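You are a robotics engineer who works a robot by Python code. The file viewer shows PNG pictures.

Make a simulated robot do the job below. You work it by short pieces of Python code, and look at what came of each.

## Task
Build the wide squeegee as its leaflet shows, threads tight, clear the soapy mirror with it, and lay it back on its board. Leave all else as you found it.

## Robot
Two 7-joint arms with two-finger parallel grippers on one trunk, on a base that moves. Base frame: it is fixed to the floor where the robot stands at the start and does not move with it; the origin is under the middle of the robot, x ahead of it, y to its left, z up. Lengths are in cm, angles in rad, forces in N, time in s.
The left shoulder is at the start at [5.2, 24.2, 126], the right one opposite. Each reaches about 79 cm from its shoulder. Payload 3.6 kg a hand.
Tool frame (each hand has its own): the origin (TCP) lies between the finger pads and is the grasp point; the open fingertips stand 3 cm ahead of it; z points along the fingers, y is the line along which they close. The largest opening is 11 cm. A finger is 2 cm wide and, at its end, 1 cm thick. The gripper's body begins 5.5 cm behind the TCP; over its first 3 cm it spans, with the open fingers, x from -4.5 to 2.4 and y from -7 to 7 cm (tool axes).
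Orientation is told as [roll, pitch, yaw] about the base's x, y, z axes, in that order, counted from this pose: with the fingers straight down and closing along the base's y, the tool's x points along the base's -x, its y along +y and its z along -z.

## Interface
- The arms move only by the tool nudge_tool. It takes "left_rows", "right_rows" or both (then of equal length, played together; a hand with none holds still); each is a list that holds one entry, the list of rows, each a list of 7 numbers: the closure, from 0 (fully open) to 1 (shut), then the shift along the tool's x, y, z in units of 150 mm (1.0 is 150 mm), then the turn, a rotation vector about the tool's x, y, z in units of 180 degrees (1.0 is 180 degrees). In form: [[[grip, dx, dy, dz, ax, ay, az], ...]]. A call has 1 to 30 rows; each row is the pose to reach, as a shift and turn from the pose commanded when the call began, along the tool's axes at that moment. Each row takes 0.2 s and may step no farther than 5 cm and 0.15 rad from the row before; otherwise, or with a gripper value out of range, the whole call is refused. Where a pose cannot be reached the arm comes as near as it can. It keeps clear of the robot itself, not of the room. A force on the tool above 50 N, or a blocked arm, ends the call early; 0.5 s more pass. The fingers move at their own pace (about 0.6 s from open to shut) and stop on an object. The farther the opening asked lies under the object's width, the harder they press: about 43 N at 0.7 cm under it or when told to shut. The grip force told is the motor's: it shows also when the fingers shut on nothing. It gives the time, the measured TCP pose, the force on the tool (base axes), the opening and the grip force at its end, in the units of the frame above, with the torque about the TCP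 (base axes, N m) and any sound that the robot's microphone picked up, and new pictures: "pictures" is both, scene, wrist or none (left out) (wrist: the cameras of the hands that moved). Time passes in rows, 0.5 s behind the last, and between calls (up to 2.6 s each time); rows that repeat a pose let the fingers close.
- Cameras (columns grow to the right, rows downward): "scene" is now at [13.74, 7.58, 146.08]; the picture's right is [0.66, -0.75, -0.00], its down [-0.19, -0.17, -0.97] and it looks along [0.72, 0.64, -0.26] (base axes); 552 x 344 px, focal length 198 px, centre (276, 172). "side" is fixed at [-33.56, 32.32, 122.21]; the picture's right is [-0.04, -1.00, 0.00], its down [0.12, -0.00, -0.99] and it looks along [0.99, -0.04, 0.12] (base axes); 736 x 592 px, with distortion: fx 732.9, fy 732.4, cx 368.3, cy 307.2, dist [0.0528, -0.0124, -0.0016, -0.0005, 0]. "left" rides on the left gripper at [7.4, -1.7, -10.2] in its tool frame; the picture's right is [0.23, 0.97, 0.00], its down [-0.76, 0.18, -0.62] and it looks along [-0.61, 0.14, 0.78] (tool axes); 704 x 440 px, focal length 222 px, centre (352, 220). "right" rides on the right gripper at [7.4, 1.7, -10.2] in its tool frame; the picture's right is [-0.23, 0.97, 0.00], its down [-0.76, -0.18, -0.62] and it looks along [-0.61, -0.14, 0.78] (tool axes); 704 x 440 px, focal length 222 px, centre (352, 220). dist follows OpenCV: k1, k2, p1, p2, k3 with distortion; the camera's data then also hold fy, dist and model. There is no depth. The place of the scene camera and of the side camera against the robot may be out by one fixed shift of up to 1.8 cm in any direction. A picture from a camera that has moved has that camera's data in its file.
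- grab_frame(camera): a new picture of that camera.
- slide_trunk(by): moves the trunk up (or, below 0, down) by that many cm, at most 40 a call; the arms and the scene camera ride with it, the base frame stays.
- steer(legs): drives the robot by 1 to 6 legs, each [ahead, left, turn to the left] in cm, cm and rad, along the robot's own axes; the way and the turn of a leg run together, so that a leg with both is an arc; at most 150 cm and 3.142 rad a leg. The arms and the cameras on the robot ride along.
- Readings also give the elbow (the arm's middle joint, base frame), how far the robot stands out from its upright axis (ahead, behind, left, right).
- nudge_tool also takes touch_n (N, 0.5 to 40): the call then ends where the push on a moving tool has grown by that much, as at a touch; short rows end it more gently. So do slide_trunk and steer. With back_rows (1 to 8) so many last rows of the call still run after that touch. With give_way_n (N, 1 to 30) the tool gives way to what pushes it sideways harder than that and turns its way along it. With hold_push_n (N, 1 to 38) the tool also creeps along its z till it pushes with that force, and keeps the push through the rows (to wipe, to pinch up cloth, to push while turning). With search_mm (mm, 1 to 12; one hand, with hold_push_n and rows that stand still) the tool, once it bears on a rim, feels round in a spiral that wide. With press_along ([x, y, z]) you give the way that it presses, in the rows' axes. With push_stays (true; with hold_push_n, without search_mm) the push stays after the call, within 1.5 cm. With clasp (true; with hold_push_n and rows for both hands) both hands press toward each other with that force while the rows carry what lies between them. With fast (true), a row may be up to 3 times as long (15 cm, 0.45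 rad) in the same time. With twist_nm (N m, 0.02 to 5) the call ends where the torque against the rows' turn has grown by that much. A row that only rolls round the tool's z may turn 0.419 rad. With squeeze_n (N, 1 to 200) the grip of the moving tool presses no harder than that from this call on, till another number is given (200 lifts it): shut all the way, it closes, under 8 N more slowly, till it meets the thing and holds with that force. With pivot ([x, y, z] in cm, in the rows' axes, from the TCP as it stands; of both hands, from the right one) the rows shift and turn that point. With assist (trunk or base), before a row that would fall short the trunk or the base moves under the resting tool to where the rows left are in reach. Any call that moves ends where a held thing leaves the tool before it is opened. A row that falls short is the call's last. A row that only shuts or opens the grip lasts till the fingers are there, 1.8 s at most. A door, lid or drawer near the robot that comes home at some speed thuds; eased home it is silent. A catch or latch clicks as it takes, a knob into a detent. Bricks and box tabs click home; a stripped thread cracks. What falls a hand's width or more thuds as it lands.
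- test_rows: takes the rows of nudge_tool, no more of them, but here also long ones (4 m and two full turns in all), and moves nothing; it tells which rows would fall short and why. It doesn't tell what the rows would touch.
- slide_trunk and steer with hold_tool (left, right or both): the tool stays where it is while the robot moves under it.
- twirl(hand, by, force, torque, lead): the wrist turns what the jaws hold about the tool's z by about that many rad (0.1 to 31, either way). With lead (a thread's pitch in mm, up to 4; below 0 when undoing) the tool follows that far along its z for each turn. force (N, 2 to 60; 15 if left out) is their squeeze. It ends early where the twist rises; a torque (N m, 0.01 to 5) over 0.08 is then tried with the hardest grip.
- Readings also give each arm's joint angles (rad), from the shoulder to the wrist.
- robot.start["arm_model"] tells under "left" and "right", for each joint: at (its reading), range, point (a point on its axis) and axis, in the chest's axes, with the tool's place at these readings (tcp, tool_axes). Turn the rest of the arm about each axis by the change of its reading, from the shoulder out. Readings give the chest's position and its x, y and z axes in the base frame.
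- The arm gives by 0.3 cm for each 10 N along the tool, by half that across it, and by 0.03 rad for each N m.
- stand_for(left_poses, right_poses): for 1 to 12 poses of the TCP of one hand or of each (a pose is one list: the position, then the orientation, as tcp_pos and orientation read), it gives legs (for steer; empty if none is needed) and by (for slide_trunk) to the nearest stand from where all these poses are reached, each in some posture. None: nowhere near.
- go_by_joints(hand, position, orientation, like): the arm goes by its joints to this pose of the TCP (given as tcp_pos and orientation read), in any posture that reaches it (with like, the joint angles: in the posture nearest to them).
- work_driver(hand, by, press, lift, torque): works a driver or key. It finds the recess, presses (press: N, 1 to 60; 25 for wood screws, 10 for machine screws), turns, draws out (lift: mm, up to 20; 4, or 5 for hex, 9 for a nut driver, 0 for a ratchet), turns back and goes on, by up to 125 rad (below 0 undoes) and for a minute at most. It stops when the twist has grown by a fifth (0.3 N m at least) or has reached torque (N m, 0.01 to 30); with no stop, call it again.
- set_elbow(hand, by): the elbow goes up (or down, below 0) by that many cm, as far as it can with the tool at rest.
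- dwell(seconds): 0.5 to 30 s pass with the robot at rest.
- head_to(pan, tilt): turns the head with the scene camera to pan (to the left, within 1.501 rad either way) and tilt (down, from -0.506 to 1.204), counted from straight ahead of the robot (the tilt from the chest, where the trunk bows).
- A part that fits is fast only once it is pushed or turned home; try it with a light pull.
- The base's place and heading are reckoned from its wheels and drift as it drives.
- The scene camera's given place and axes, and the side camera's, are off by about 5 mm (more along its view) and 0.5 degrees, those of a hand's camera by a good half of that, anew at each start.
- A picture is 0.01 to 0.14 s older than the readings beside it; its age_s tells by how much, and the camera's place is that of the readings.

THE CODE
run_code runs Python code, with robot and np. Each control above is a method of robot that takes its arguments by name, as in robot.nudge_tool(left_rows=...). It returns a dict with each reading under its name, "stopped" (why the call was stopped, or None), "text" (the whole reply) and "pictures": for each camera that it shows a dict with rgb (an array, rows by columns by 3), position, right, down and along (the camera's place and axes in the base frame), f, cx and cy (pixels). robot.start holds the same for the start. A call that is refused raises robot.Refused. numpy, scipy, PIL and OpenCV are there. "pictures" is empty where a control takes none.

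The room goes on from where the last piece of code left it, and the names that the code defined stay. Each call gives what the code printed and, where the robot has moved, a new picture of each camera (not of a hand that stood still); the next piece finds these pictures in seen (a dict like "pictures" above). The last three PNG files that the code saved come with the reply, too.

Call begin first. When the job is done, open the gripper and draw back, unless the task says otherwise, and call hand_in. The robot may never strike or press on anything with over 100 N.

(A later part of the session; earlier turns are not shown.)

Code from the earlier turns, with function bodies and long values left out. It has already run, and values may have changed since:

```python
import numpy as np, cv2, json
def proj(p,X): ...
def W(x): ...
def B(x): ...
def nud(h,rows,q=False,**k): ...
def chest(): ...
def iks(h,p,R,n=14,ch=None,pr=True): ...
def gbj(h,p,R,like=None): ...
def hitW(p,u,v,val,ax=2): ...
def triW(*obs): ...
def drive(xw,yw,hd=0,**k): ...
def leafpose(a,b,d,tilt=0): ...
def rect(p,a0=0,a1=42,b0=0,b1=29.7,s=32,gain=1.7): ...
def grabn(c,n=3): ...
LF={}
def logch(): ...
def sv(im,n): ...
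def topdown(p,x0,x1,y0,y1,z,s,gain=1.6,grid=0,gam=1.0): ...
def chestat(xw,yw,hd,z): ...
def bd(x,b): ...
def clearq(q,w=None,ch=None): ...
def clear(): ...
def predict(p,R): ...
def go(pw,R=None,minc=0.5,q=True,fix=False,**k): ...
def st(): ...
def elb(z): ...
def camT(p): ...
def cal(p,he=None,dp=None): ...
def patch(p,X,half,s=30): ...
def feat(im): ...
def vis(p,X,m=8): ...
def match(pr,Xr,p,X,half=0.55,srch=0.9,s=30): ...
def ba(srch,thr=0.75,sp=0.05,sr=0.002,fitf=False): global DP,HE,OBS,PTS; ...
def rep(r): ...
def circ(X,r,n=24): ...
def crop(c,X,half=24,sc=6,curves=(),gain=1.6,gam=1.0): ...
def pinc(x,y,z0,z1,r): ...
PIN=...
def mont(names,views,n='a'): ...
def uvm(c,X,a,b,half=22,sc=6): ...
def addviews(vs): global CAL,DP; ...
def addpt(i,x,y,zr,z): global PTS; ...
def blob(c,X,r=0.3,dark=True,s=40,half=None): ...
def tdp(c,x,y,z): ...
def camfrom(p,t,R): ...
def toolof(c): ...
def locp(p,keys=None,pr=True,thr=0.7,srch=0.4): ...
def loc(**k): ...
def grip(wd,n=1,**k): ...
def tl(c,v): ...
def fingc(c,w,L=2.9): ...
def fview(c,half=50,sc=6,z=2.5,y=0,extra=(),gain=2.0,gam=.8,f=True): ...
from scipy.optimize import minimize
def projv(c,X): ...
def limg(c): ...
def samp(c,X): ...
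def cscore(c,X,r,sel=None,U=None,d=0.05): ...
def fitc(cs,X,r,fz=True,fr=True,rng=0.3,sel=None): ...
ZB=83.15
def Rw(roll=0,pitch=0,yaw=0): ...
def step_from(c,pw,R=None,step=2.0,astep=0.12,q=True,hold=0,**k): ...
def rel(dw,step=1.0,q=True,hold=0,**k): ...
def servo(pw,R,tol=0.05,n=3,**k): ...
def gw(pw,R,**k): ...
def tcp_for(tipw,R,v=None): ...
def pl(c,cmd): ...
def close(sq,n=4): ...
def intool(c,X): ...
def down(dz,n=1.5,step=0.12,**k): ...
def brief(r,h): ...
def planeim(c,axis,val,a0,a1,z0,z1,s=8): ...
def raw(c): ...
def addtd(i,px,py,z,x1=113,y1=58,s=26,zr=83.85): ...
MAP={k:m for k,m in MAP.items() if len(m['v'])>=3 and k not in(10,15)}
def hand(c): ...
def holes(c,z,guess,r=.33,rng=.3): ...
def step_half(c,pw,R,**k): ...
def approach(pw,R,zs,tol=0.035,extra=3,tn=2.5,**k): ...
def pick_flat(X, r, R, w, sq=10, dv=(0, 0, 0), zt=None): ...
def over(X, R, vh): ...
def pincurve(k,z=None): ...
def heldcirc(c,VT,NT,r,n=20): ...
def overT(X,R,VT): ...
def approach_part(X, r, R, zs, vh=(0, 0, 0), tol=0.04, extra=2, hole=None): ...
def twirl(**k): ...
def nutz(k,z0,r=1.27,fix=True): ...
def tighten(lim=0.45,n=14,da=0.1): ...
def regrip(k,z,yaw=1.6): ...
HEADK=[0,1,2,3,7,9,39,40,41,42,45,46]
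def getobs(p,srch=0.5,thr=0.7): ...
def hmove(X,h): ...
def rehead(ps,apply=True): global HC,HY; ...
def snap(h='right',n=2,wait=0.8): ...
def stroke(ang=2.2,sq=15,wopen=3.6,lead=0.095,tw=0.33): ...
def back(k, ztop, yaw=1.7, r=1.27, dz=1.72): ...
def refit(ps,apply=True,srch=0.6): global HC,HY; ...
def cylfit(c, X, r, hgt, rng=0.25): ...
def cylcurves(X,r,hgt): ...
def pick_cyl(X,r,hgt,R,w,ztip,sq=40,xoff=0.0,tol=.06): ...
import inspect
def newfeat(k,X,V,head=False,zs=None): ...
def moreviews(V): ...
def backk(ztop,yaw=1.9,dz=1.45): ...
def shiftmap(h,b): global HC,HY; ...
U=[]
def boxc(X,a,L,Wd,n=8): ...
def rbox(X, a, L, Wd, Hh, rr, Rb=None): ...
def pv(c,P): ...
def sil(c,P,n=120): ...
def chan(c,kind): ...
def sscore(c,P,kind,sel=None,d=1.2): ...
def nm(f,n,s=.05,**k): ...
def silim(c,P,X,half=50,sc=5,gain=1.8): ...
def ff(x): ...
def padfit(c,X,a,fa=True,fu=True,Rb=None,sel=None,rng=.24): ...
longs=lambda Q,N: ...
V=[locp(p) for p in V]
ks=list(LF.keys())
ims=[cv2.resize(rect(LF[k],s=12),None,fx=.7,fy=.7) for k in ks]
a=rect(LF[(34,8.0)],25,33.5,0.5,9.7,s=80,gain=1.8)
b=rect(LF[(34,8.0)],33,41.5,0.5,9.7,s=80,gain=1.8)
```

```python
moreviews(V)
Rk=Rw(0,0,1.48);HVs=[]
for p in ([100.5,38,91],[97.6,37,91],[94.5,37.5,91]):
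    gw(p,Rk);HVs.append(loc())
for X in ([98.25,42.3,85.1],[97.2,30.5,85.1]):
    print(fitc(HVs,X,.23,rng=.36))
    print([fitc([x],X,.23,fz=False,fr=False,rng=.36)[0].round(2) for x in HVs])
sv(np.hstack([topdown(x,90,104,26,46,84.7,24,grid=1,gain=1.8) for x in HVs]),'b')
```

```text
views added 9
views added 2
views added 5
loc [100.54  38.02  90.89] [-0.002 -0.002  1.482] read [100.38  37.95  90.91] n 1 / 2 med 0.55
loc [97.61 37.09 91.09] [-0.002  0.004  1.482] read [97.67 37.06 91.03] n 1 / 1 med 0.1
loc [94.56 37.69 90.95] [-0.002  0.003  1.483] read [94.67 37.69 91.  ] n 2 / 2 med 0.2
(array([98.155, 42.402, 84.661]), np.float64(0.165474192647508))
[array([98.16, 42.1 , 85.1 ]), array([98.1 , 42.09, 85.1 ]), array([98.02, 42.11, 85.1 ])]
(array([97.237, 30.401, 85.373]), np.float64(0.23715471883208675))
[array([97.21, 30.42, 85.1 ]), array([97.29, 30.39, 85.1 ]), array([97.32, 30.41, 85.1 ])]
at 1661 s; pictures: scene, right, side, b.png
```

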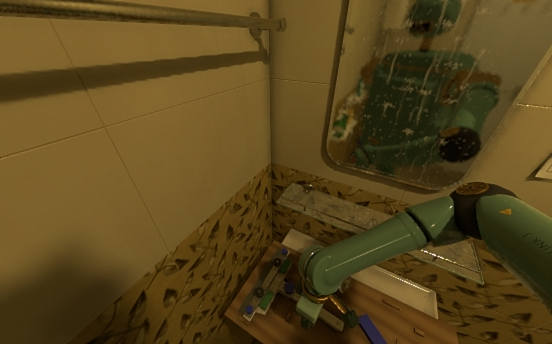

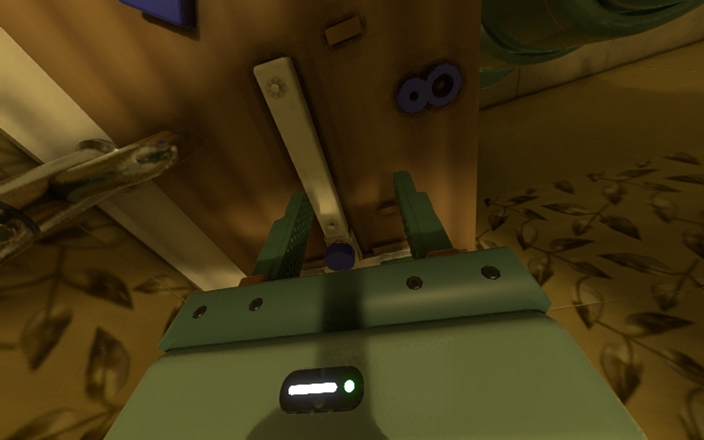

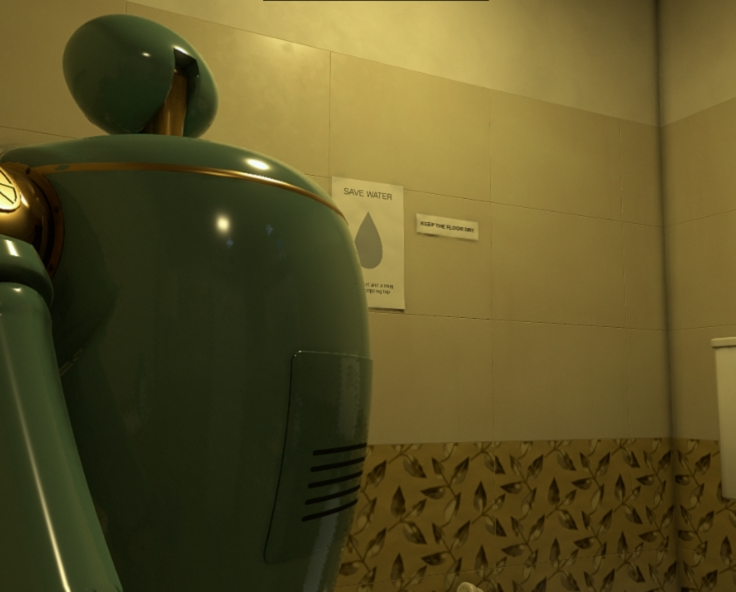

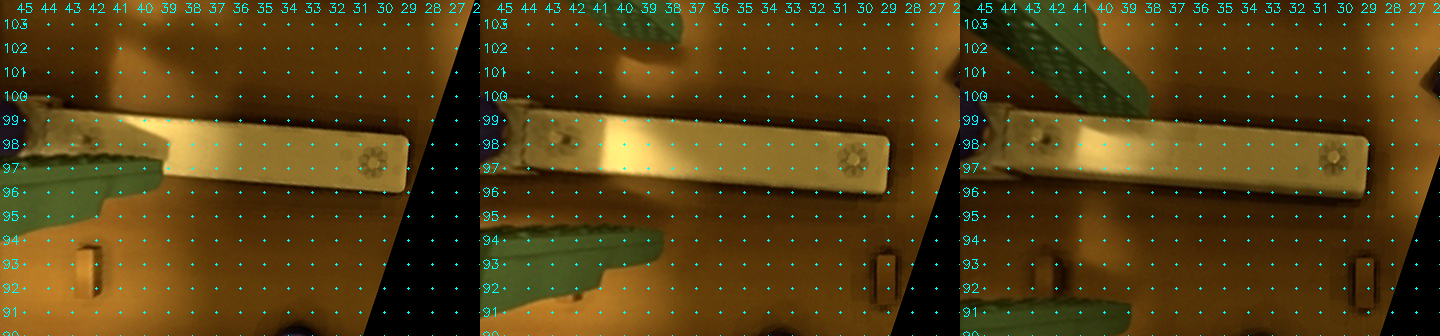

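```python
X,r_=fitc(V,[98.2,42.2,85.2],.22,rng=.24);print(X,r_);print([fitc([x],[98.2,42.2,85.2],.22,fz=False,fr=False,rng=.24)[0].round(2) for x in V])
H3=[HVs[1],HVs[0],HVs[2]]
newfeat(70,[97.29,30.40,85.2],H3,True)
newfeat(71,[96.0,29.2,84.7],H3,True)
newfeat(72,[98.3,29.05,84.7],H3,True)
newfeat(73,[93.4,29.1,83.8],H3)
newfeat(74,[91.3,29.15,83.8],H3)
XR,rr_=fitc(HVs,[88.6,33.9,83.85],.33,rng=.8);print('ring boss hole',XR,rr_)
sv(topdown(HVs[2],84,95,27,38,83.85,50,grid=1,gain=2.2),'a')
Vs=U
def clipP(x,o=(0,0)): return rbox([99.6+x[0]+o[0],21.7+x[1]+o[1],84.7+x[2]],.95+x[3]*.2,8.2+x[4],3.0+x[5],1.55+x[2],.12)
gw([99,28,93],Rw(0,0,1.0));elb(125)
CV=[]
for p in ([99.6,21.7,90.5],[101.5,24.5,91],[96.5,24,91]):
    gw(p,Rw(0,0,.95));CV.append(loc())
x=minimize(lambda x:-sum(sscore(c,clipP(x),'b') for c in CV),np.zeros(6),method='Powell',options=dict(xtol=1e-3,ftol=1e-5),bounds=[(-.5,.5)]*6).x
print(x.round(3))
sv(np.hstack([silim(c,clipP(x),[99.6,21.7,84.2],80,3,gain=2.2) for c in CV]),'b')
```

```text
[98.186 42.309 85.247] 0.20966769032945157
[array([98.2 , 42.31, 85.2 ]), array([98.19, 42.31, 85.2 ]), array([98.18, 42.34, 85.2 ])]
70 [97.26 30.42 85.3 ] [0.03 0.02 0.01] 3
71 [96.07 29.2  83.63] [0.01 0.01] 2
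72 [98.32 29.07 84.59] [0.03 0.01 0.01] 3
73 [93.41 29.12 83.87] [0.01 0.01] 2
74 [91.32 29.17 83.9 ] [0.02 0.02] 2
ring boss hole [88.708 33.907 84.039] 0.2900091712832496
loc [99.3  21.58 90.96] [0.003 0.002 0.954] read [99.26 21.55 90.92] n 0 / 0 med None
loc [101.64  24.79  90.76] [0.004 0.002 0.953] read [101.66  24.86  90.73] n 5 / 6 med 0.4
loc [96.51 23.89 90.95] [-0.004  0.005  0.943] read [96.51 23.91 90.91] n 2 / 3 med 0.2
[ 0.238  0.194 -0.104 -0.183  0.026  0.362]
at 1667 s; pictures: scene, right, side, a.png, b.png
```

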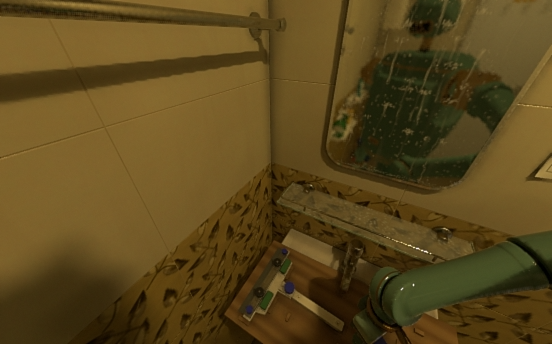

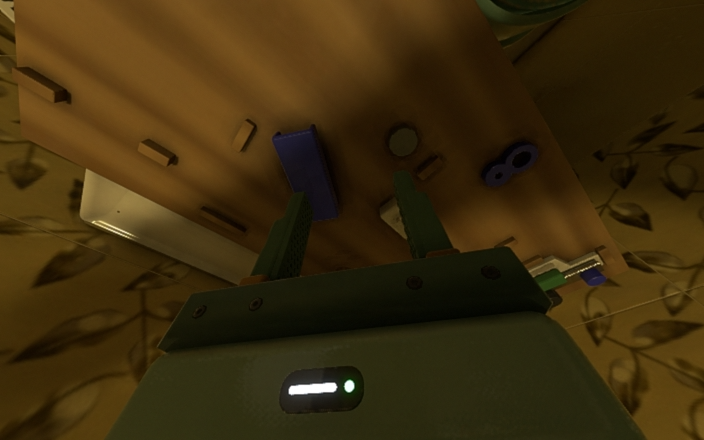

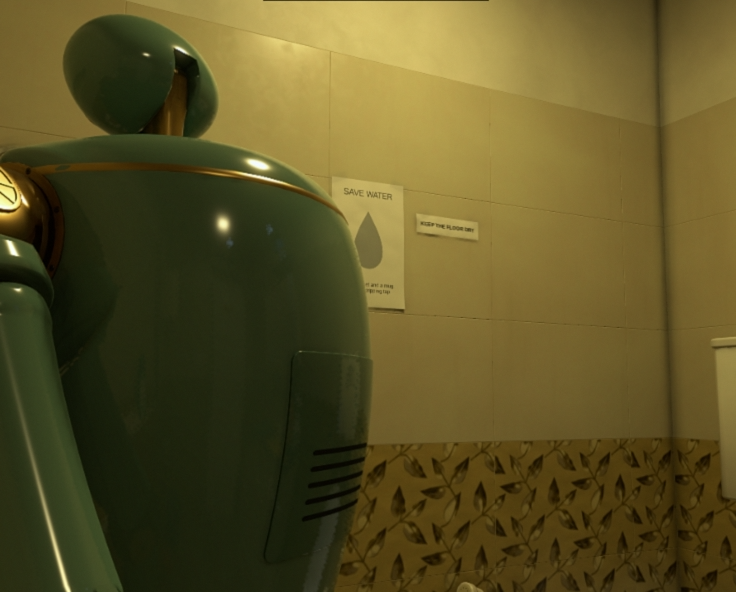

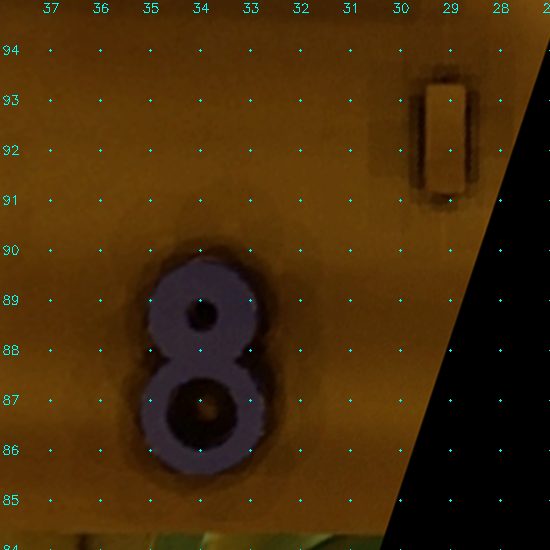

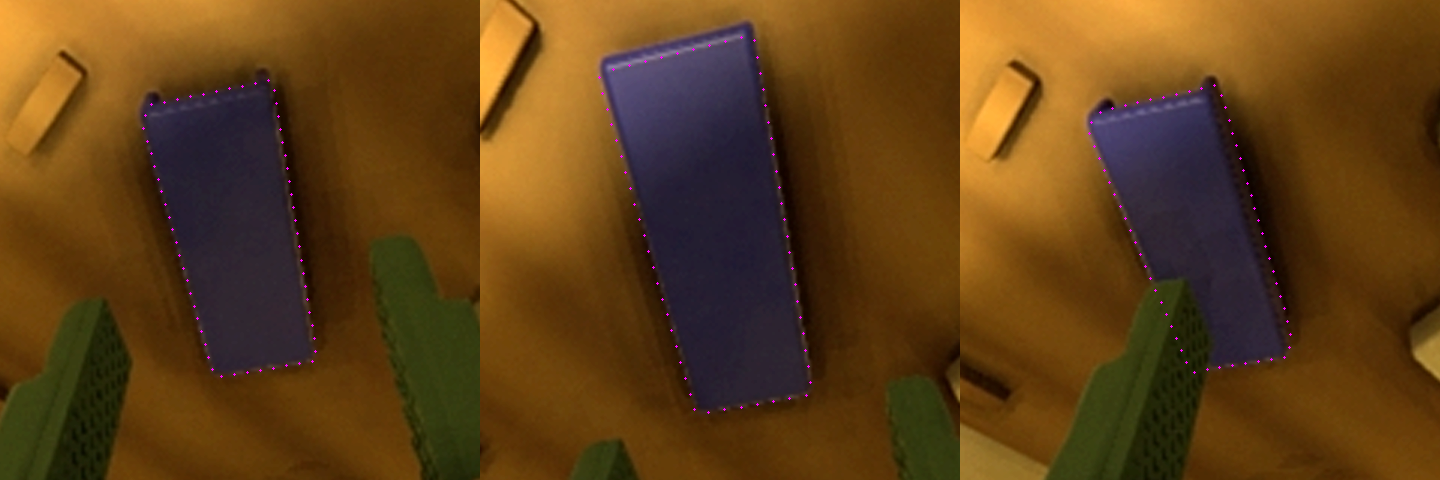

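```python
MAP.pop(71,None)
PEG1=np.array([98.19,42.31]);PEG2=np.array([97.27,30.42])
PIN['h1']=[98.19,42.31,84.7,85.25,.21];PIN['h2']=[97.27,30.42,84.7,85.25,.21]
def clipfit(c,X,a,L=8.25,Wd=3.3,Hh=.3,sel=None,fu=True):
    X=np.array(X,float);u=np.array([np.cos(a),np.sin(a),0]);v=np.array([-np.sin(a),np.cos(a),0])
    P=lambda x:rbox(X+u*x[0]*fu+v*x[1],a+x[2]*.2,L,Wd,Hh,.1)
    f=lambda x:-sscore(c,P(x),'b',sel)+1e-3*(x**2).sum()
    g=np.arange(-.32,.33,.08);x0=min((np.array([p,q,0]) for p in g for q in g),key=f)
    x=x0+nm(lambda y:f(x0+y),3);return X+u*x[0]*fu+v*x[1],a+x[2]*.2,P(x)
X,a=np.array([99.8,21.8,84.65]),.913
grip(4.6,3);gw([99.8,21.8,89.3],Rw(0,0,a));c=loc(pr=False)
for z in (88.0,86.9,86.35):
    X,a,P=clipfit(c,X,a);Rp=Rw(0,0,a);print(X.round(2),round(a,3),(X-c['tw']).round(2))
    r=step_half(c,[X[0],X[1],z],Rp,step=.4,touch_n=3);c=loc(pr=False)
    if r['stopped']: break
X,a,P=clipfit(c,X,a);print(X.round(2),round(a,3),(X-c['tw']).round(2))
ims=[silim(c,P,X,90,3,2.2)]
close(20);c=loc();zc=84.65-c['tw'][2]
h1=clipfit(hand(c),[0,0,zc],0);print(h1[:2])
rel([0,0,1.5],step=.4);c2=loc(pr=False);print(c2['w'])
h2=clipfit(hand(c2),[0,0,zc],0);print(h2[:2])
ims+=[silim(hand(c2),h2[2],h2[0],90,3,2.2)]
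sv(np.hstack(ims),'a')
sv(topdown(hand(c2),-6,6,-3,3,zc,70,grid=1,gain=2.4),'b')
```

```text
[99.65 21.6  84.65] 0.913 [-0.03 -0.03 -4.73]
[99.65 21.74 84.65] 0.914 [-0.13 -0.09 -3.23]
[99.66 21.77 84.65] 0.916 [-0.06  0.05 -2.31]
[99.66 21.73 84.65] 0.915 [ 0.06 -0.03 -1.69]
closed w 3.24 ff 16.8 F [-0.57 -0.28  0.8 ] None
loc [99.66 21.75 86.33] [0.005 0.005 0.915] read [99.67 21.78 86.29] n 2 / 3 med 0.2
(array([ 0.052, -0.056, -1.683]), np.float64(-0.01674039928456279))
3.24
(array([ 0.06 , -0.048, -1.683]), np.float64(-0.01818969160877574))
at 1681 s; pictures: scene, right, side, a.png, b.png
```

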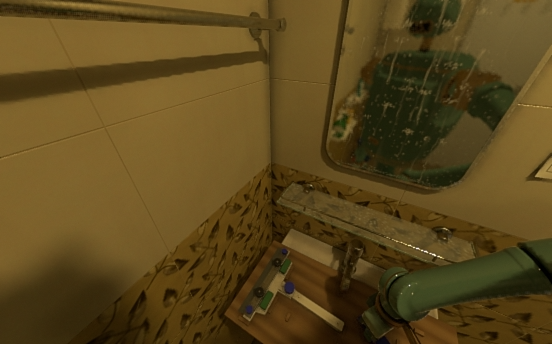

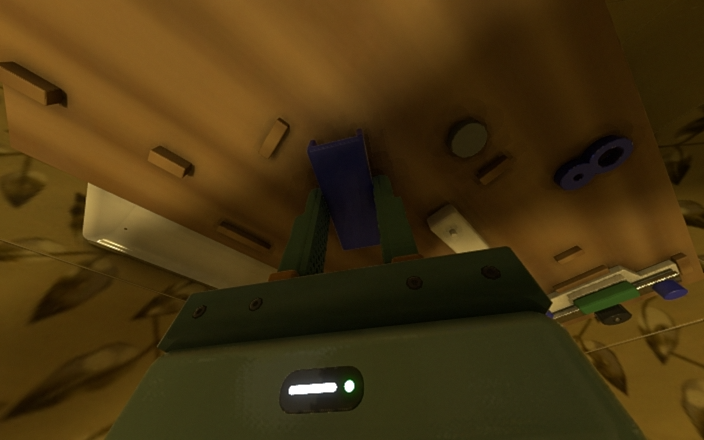

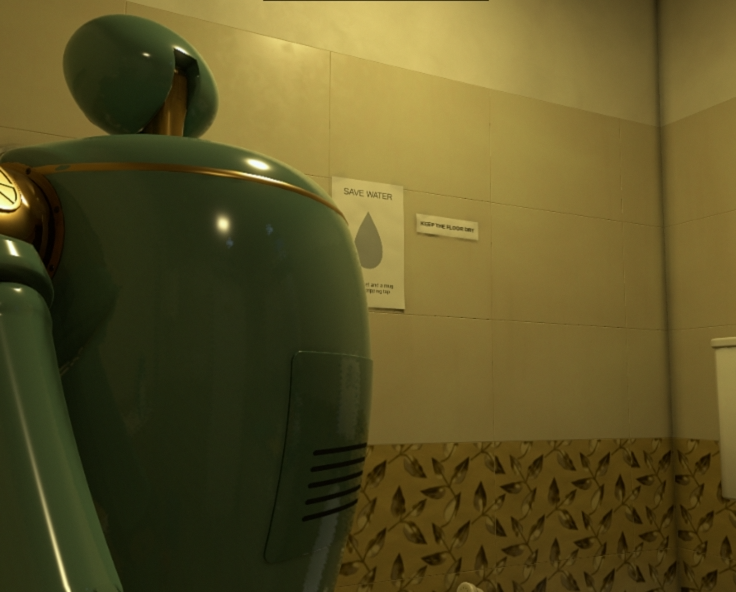

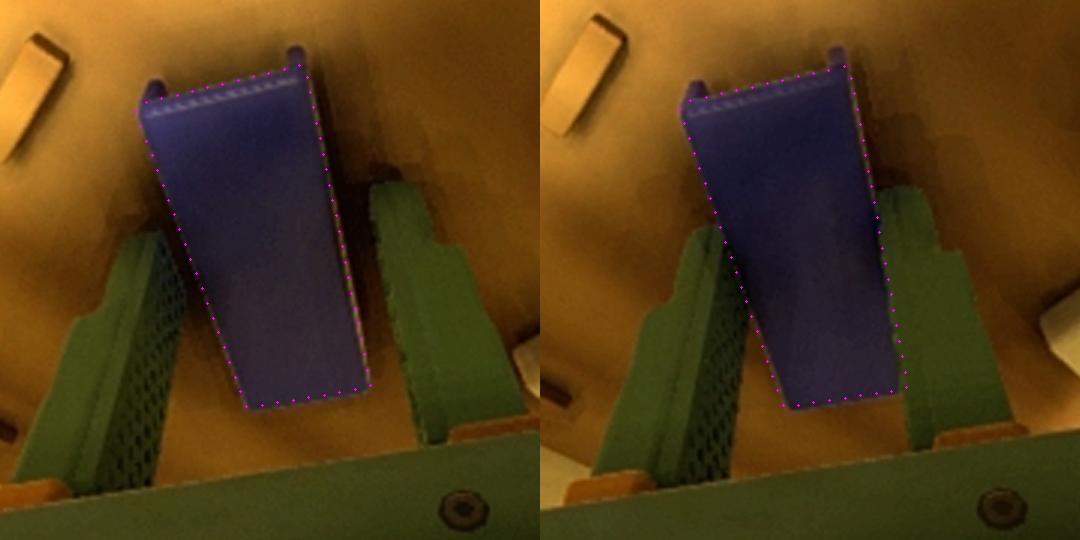

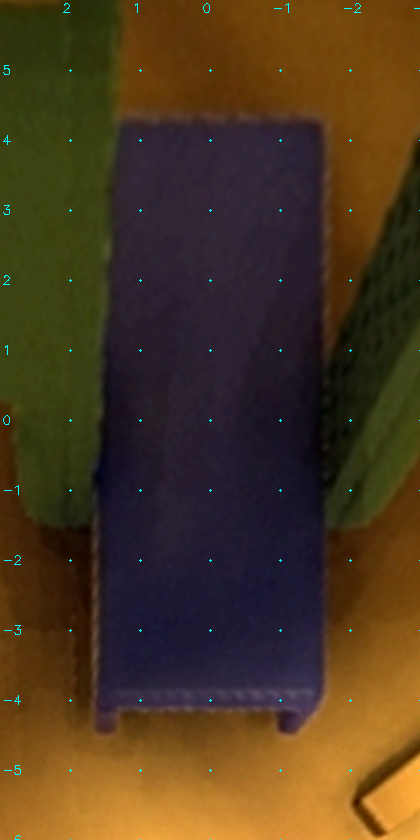

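```python
vc=np.array([.12,-.02,zc]);ha=np.arctan2(*(PEG1-PEG2)[::-1]);Rk=Rw(0,0,ha)
Xc=(PEG1+PEG2)/2+.08*np.array([np.cos(ha),np.sin(ha)]);tp=over(np.r_[Xc,0],Rk,vc);print(tp,ha)
rel([0,0,3],step=1.0);gw([98.5,28,92],Rw(0,0,1.2));gw([tp[0],tp[1],91],Rk)
c=approach(tp[:2],Rk,[89.6,88.7,88.2],tol=.05,extra=2)
ex=[pincurve('h1'),pincurve('h2'),(boxc([Xc[0],Xc[1]-.3,84.7],ha,14,2.38),(255,0,0))]
sv(crop(c,tl(c,[2,0,2.5]),100,4,ex,gain=2.0),'a')
```

```text
[97.707 36.327  1.683] 1.4935742458327201
 z 89.46 err [0.018 0.107] [ 0.004 -0.004  0.001] n 4 F [-0.58 -0.06 -0.4 ]
 z 88.72 err [-0.049 -0.027] [-0.001  0.004  0.001] n 5 F [ 0.09 -0.04  0.5 ]
 z 88.2 err [0.052 0.046] [-0.001  0.004  0.001] n 4 F [-0.12 -0.72 -0.1 ]
 z 88.16 err [0.059 0.029] [ 0.002 -0.003  0.001] n 4 F [0.38 1.04 0.2 ]
 z 88.18 err [ 0.064 -0.058] [ 0.001 -0.004  0.002] n 4 F [-0.12 -0.49  0.1 ]
at 1693 s; pictures: scene, right, side, a.png
```

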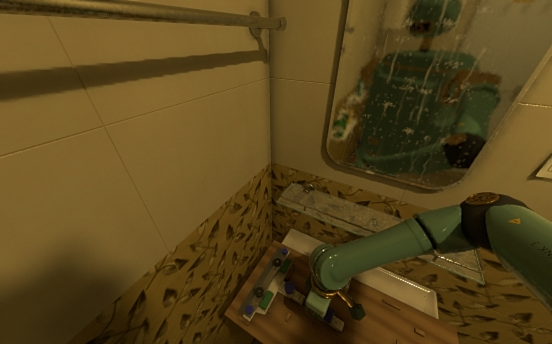

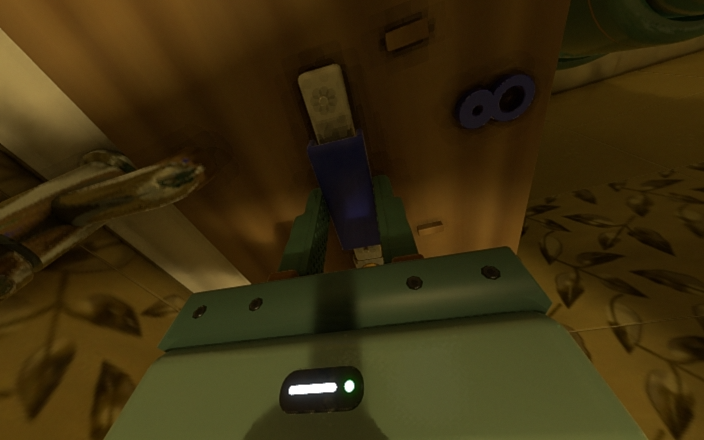

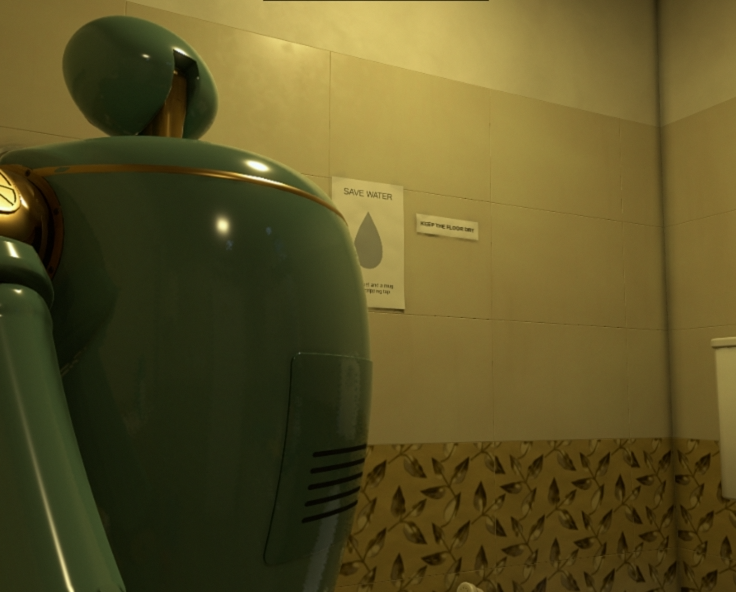

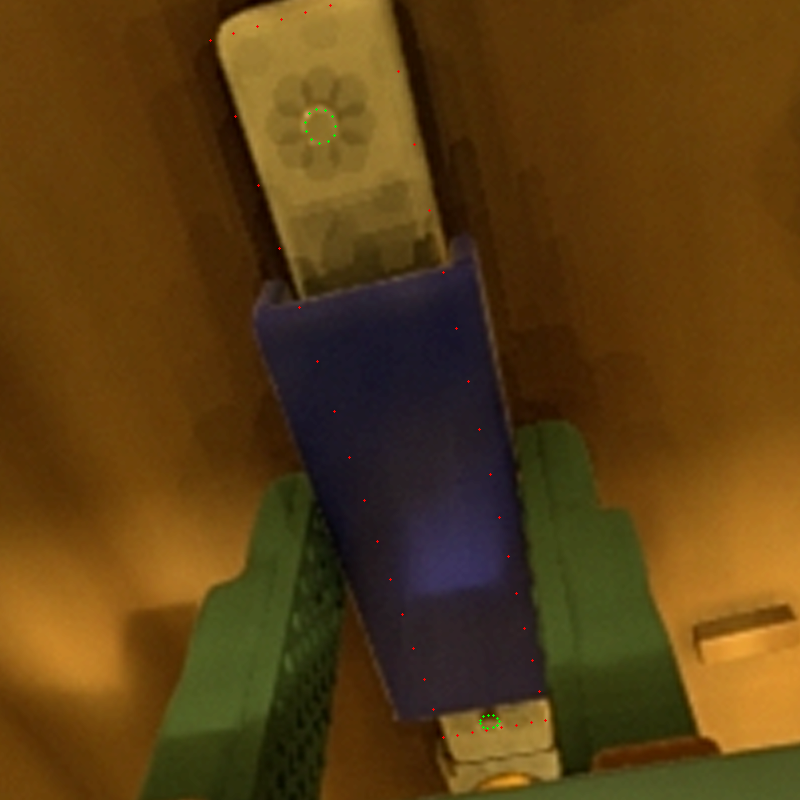

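```python
for z in (87.5,86.5):
    r=step_half(c,[tp[0],tp[1],z],Rk,step=.1,touch_n=3);c=loc();print(c['F'])
    if r['stopped']: break
sv(crop(c,tl(c,[2,0,2.5]),100,4,ex,gain=2.0),'a')
```

```text
loc [97.67 36.31 87.43] [-0.002 -0.001  1.492] read [97.63 36.23 87.41] n 4 / 6 med 0.4
[0.26 0.32 0.  ]
right W [97.66 36.44 86.74] ori [-0.001 -0.     1.49 ] F [0.04 0.31 0.9 ] M [-0.06  0.1  -0.05] w 3.24 elb [106.  15. 123.] ['heard: snap', "stopped in row 10 (right hand): the force on the tool changed by as much as was asked; the commanded pose now lies on the row's line, as far along as the tool got"]
loc [97.71 36.38 86.71] [-0.001  0.002  1.493] read [97.66 36.45 86.74] n 2 / 5 med 1.1
[0.66 0.46 0.8 ]
at 1699 s; pictures: scene, right, side, a.png
```

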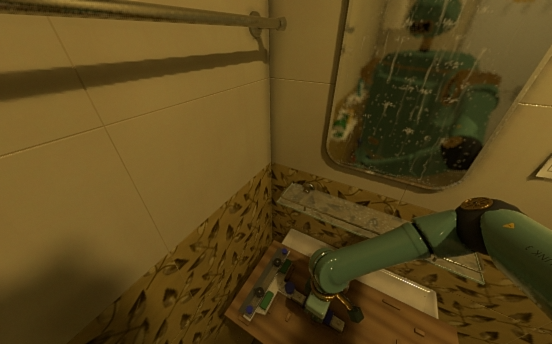

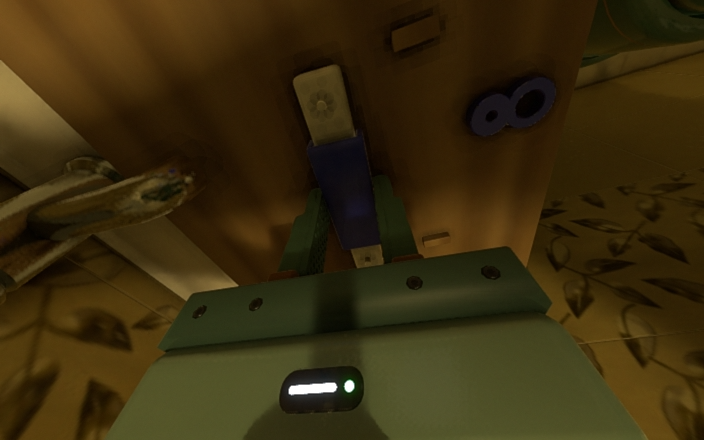

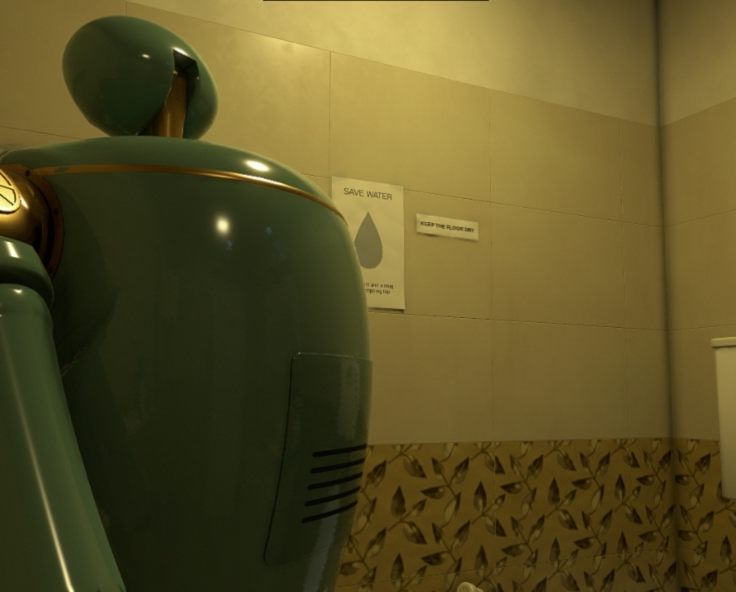

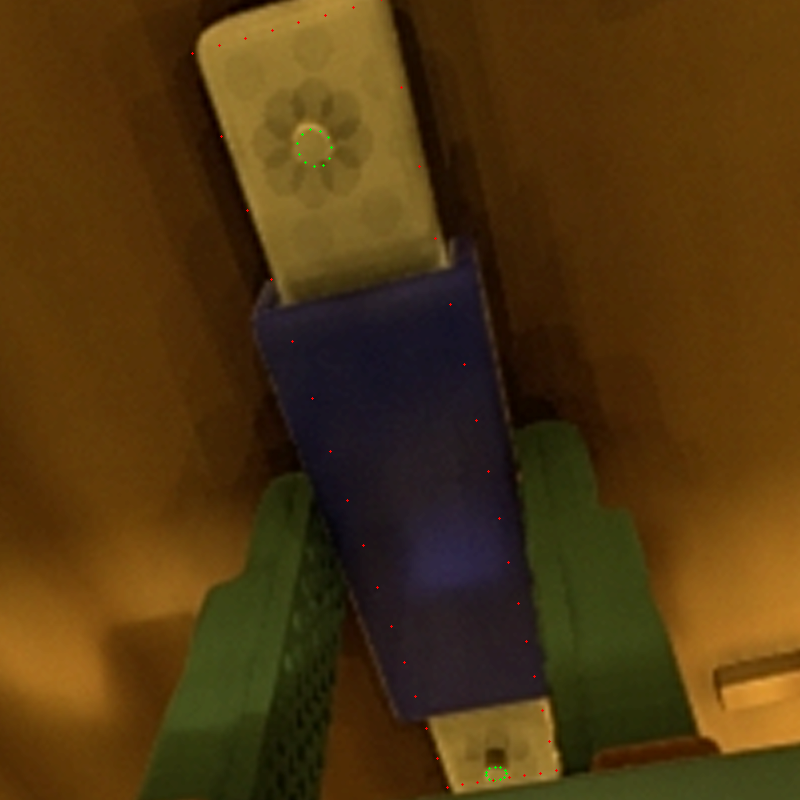

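```python
r=nud('right',[[1,0,0,0,0,0,0]]*5,hold_push_n=7)
grip(4.4,4);rel([0,0,4],step=1.0)
c=loc();V=[c]
gw([92,34.5,91.5],Rw(0,0,0.5));elb(124)
Rp=Rw(0,0,0);grip(3.6,3);gw([88.7,33.95,89.3],Rp);c=loc()
b=fitc([c],[88.72,33.95,83.9],.3,fz=False,rng=.3);e_=fitc([c],[86.73,33.97,83.9],.72,fz=False,rng=.3);bo=fitc([c],b[0],1.1,fz=False,rng=.1);print(b,e_,bo)
print(fitc([c,HVs[2],HVs[1]],b[0],.3,rng=.12),fitc([c,HVs[2],HVs[1]],e_[0],.72,rng=.12))
sv(crop(c,[87.8,34,83.8],50,7,[(circ(*b),(0,255,0)),(circ(*e_),(0,255,0)),(circ(*bo),(0,255,0))],gain=2.5),'a')
```

```text
right W [97.65 36.45 86.73] ori [-0.001 -0.     1.49 ] F [2.46 1.71 6.5 ] M [-0.08  0.09 -0.04] w 3.24 elb [106.  15. 123.] []
loc [97.58 36.4  90.27] [-0.001  0.002  1.492] read [97.66 36.4  90.3 ] n 3 / 5 med 0.5
loc [88.88 33.91 89.44] [ 0.001 -0.001 -0.006] read [88.8  33.92 89.49] n 5 / 5 med 0.5
(array([88.703, 33.91 , 83.9  ]), np.float64(0.2739258581388693)) (array([86.739, 33.924, 83.9  ]), np.float64(0.7028300404491337)) (array([88.606, 33.909, 83.9  ]), np.float64(1.1431532465084226))
(array([88.681, 33.92 , 83.972]), np.float64(0.28532465538741497)) (array([86.726, 33.931, 83.964]), np.float64(0.69996732278444))
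at 1709 s; pictures: scene, right, side, a.png
```

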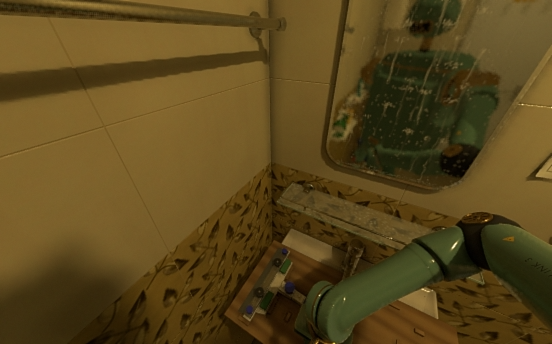

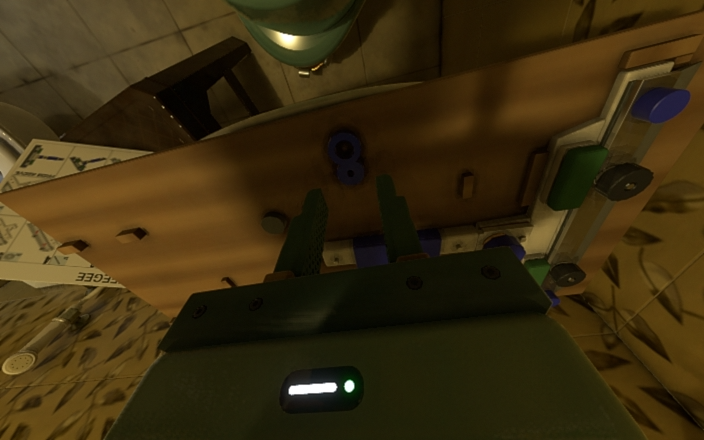

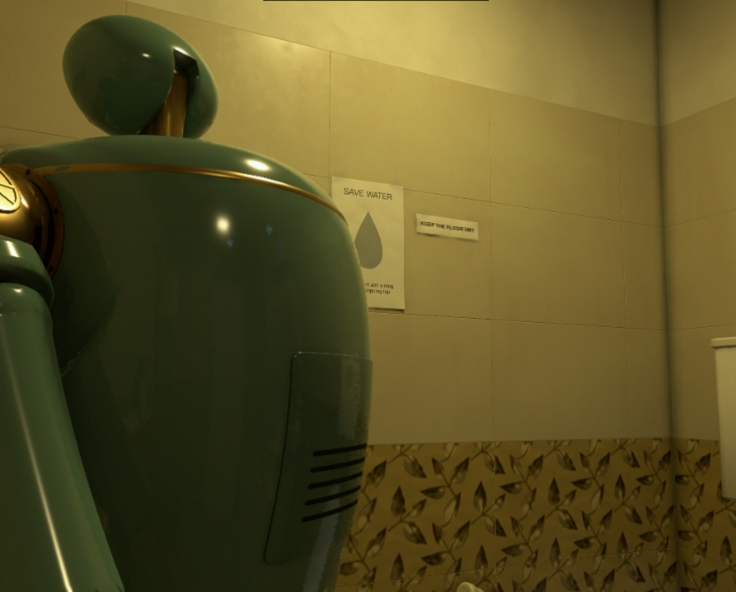

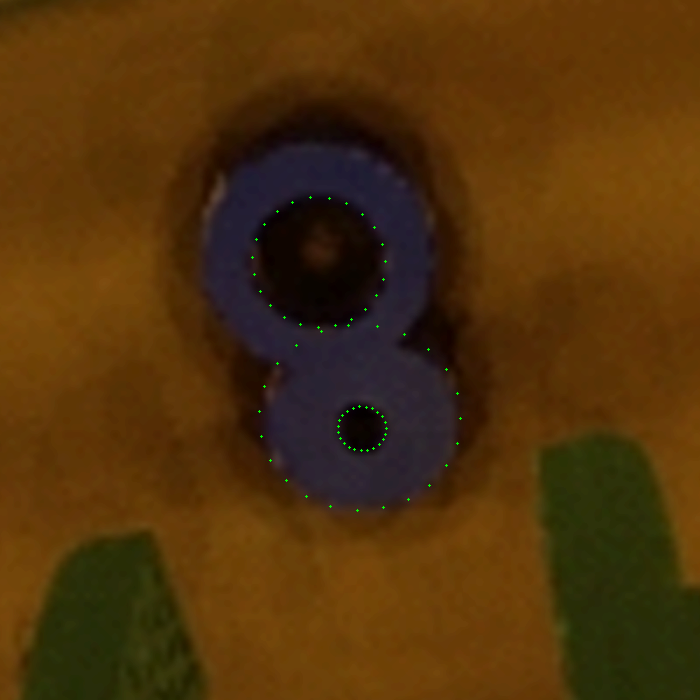

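```python
ZR=83.92;Rp=Rw(0,0,-0.005)
c=approach([88.75,33.93],Rp,[87.5,86.5],tol=.06,extra=1)
r=down(1.0,2.5,step=.1,q=False);ct=loc();rel([0,0,.12],step=.12)
close(15);c=loc();zr=ZR-(c['tw'][2]-(ct['tw'][2]-85.93)*.5)
def ringm(c):
    h=hand(c);b=fitc([h],[-.05,0,zr],.28,fz=False,rng=.24);e_=fitc([h],[-2.0,0,zr],.7,fz=False,rng=.3);return b,e_
print(ringm(c))
rel([0,0,1.5],step=.4);c2=loc(pr=False);print(c2['w']);b,e_=ringm(c2);print(b,e_)
sv(crop(hand(c2),[-1,0,zr],50,7,[(circ(*b),(0,255,0)),(circ(*e_),(0,255,0))],gain=2.5),'a')
```

```text
z 87.57 err [-0.033 -0.059] [-0.001  0.001 -0.001] n 5 F [ 0.9  -0.43  0.5 ]
 z 86.6 err [-0.051  0.072] [-0.     0.001  0.   ] n 2 F [-1.03 -0.07 -0.6 ]
 z 86.48 err [0.105 0.049] [-0.001  0.001  0.001] n 1 F [-0.09 -0.18 -0.5 ]
right W [88.68 33.88 86.03] ori [-0.001 -0.001 -0.006] F [0.52 0.64 0.2 ] M [-0.   -0.01  0.  ] w 3.68 elb [105.  14. 119.] ["stopped in row 8 (right hand): the force on the tool changed by as much as was asked; the commanded pose now lies on the row's line, as far along as the tool got"]
loc [88.65 33.9  85.89] [-0.    -0.002 -0.006] read [88.58 33.92 85.92] n 1 / 2 med 1.0
closed w 2.12 ff 12.2 F [ 0.1  -0.27  1.2 ] None
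loc [88.6  33.9  86.05] [ 0.    -0.001 -0.005] read [88.57 33.85 86.06] n 1 / 2 med 1.15
((array([ 0.132,  0.027, -2.144]), np.float64(0.3040456407154184)), (array([-1.889, -0.064, -2.144]), np.float64(0.6984210860096975)))
2.12
(array([ 0.187,  0.046, -2.144]), np.float64(0.2659313988387794)) (array([-1.88 , -0.062, -2.144]), np.float64(0.6822267109232889))
at 1723 s; pictures: scene, right, side, a.png
```

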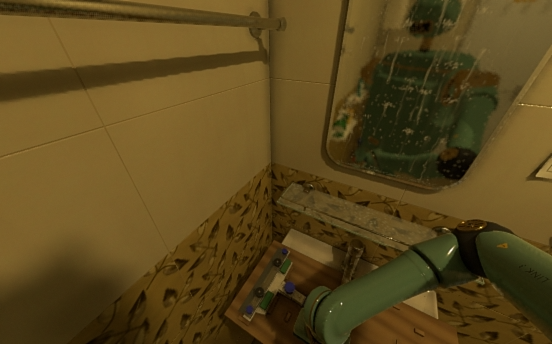

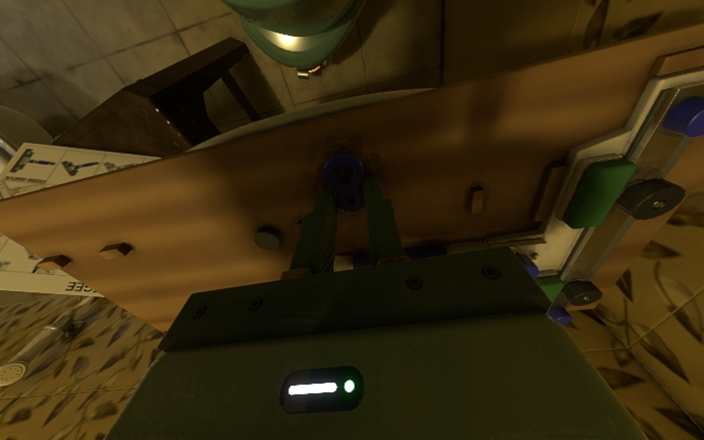

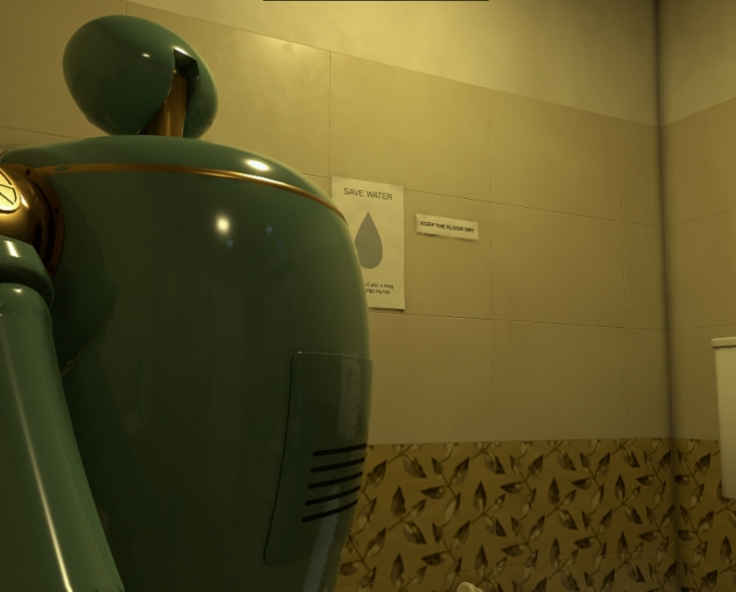

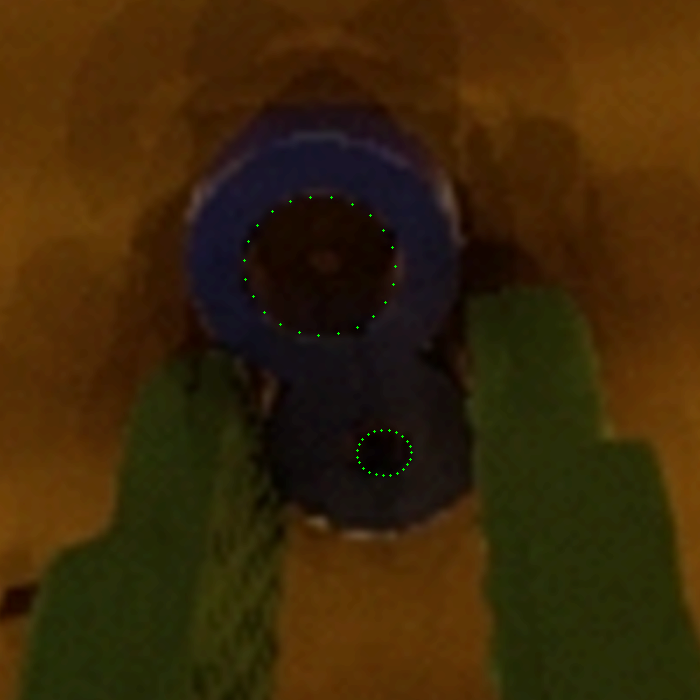

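```python
rel([0,0,3],step=1.0);gw([93,33,92],Rw(0,0,0.8))
Rk=Rw(0,0,ha);gw([97.5,33.5,90.5],Rk);c=loc()
b,e_=ringm(c);print(b,e_)
pg=fitc([c],PIN['h2'][:2]+[85.27],.22,fz=False,rng=.18);print(pg)
sv(np.hstack([crop(hand(c),[-1,0,zr],45,6,[(circ(*b),(0,255,0)),(circ(*e_),(0,255,0))],gain=2.5),crop(c,pg[0],45,6,[pincurve('h2')],gain=2)]),'a')
```

```text
loc [97.7  33.67 90.35] [0.004 0.002 1.489] read [97.7  33.64 90.34] n 2 / 5 med 0.8
(array([ 0.086, -0.018, -2.144]), np.float64(0.27356748008351606)) (array([-1.864, -0.045, -2.144]), np.float64(0.6994604699935436))
(array([97.265, 30.392, 85.27 ]), np.float64(0.2650638483451706))
at 1729 s; pictures: scene, right, side, a.png
```

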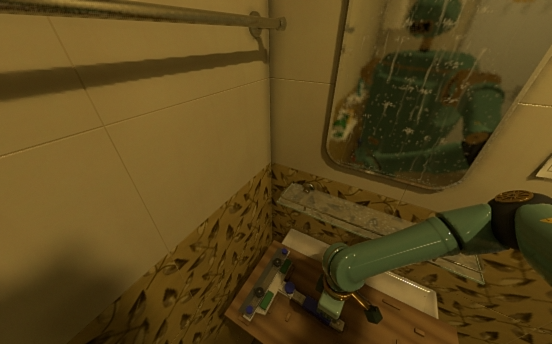

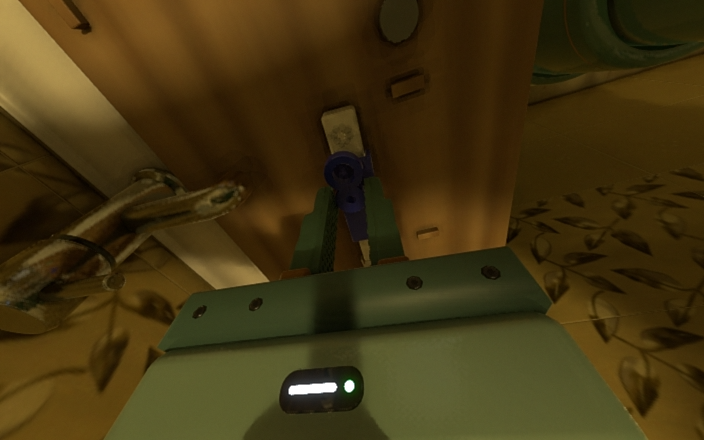

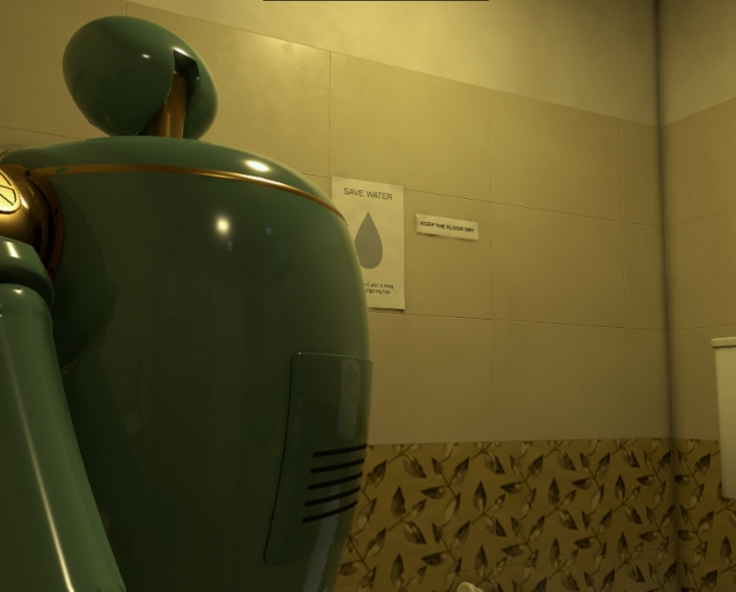

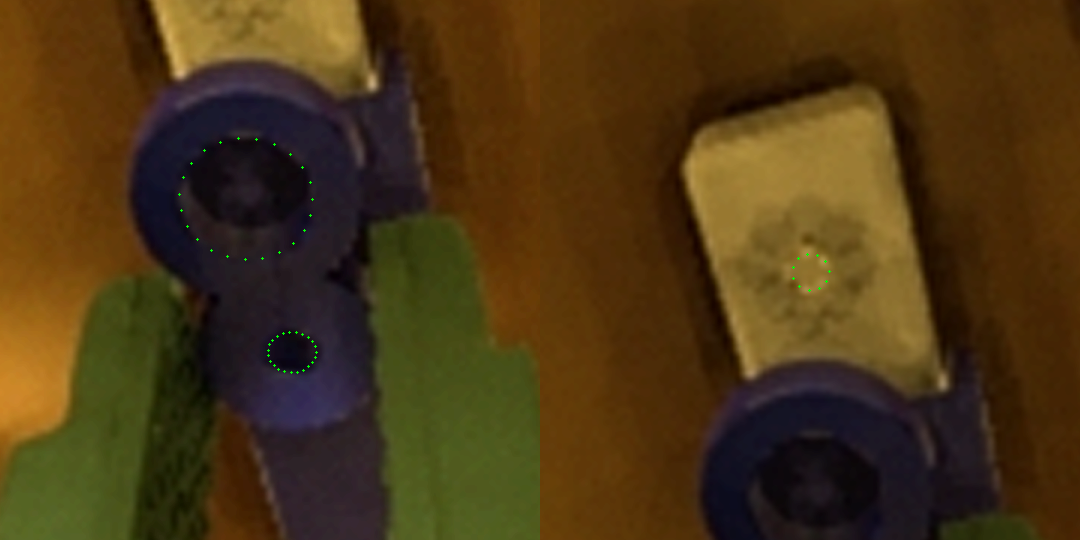

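```python
Xbut,rb=fitc([c,CV[2],U[0],U[1]],[92.0,25.3,84.04],1.09,rng=.36);print(Xbut,rb)
Xb1,_=fitc([c],Xbut,rb,fz=False,fr=False,rng=.18);print(Xb1)
def addone(k,X,c,head=False):
    MAP[k]=dict(X=np.array(X,float),v=[(c,proj(c,B(X)))])
    if head and k not in HEADK: HEADK.append(k)
addone(80,Xb1+[0.75,0.75,0],c);addone(81,Xb1+[-0.75,0.75,0],c);addone(82,Xb1+[0.75,-0.75,0],c)
for k in (73,74): MAP[k]['v'].append((c,proj(c,B(MAP[k]['X']))))
vr=np.array([.086,-.018,zr]);Rk=Rw(0,0,ha-.014);tp=over(pg[0],Rk,vr);print(tp)
zb=-zr+(ZR-ZB);print('contact',85.27+zb,'seat',84.7+zb)
c=approach(tp[:2],Rk,[89.6,88.9,88.45],tol=.035,extra=3)
r=step_half(c,[tp[0],tp[1],87.5],Rk,step=.1,touch_n=2.5);c=loc();print(c['F'])
sv(fview(c,55,6,z=2,f=False,gain=2.3),'a')
```

```text
[92.185 25.544 83.904] 1.0982503156435106
[92.167 25.512 83.904]
[97.239 30.308 87.414]
contact 88.18423965409191 seat 87.61423965409192
 z 89.71 err [-0.031  0.168] [-0.002 -0.    -0.003] n 4 F [-0.23  0.22  0.3 ]
 z 88.9 err [-0.024  0.065] [-0.002 -0.    -0.003] n 4 F [0.8  0.29 0.4 ]
 z 88.32 err [ 0.057 -0.127] [-0.001  0.001 -0.004] n 4 F [ 0.05 -0.13 -0.5 ]
 z 88.55 err [ 0.006 -0.083] [-0.002  0.001 -0.004] n 4 F [ 0.35  0.5  -0.3 ]
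 z 88.43 err [ 0.119 -0.028] [0.006 0.005 0.004] n 4 F [-1.25 -0.3  -0.3 ]
 z 88.36 err [ 0.006 -0.076] [-0.002 -0.     0.006] n 4 F [-0.23  0.44  0.2 ]
loc [97.23 30.28 87.61] [ 0.    -0.001  1.483] read [97.2  30.32 87.55] n 4 / 4 med 0.30000000000000004
[ 0.37 -0.62 -0.7 ]
at 1743 s; pictures: scene, right, side, a.png
```

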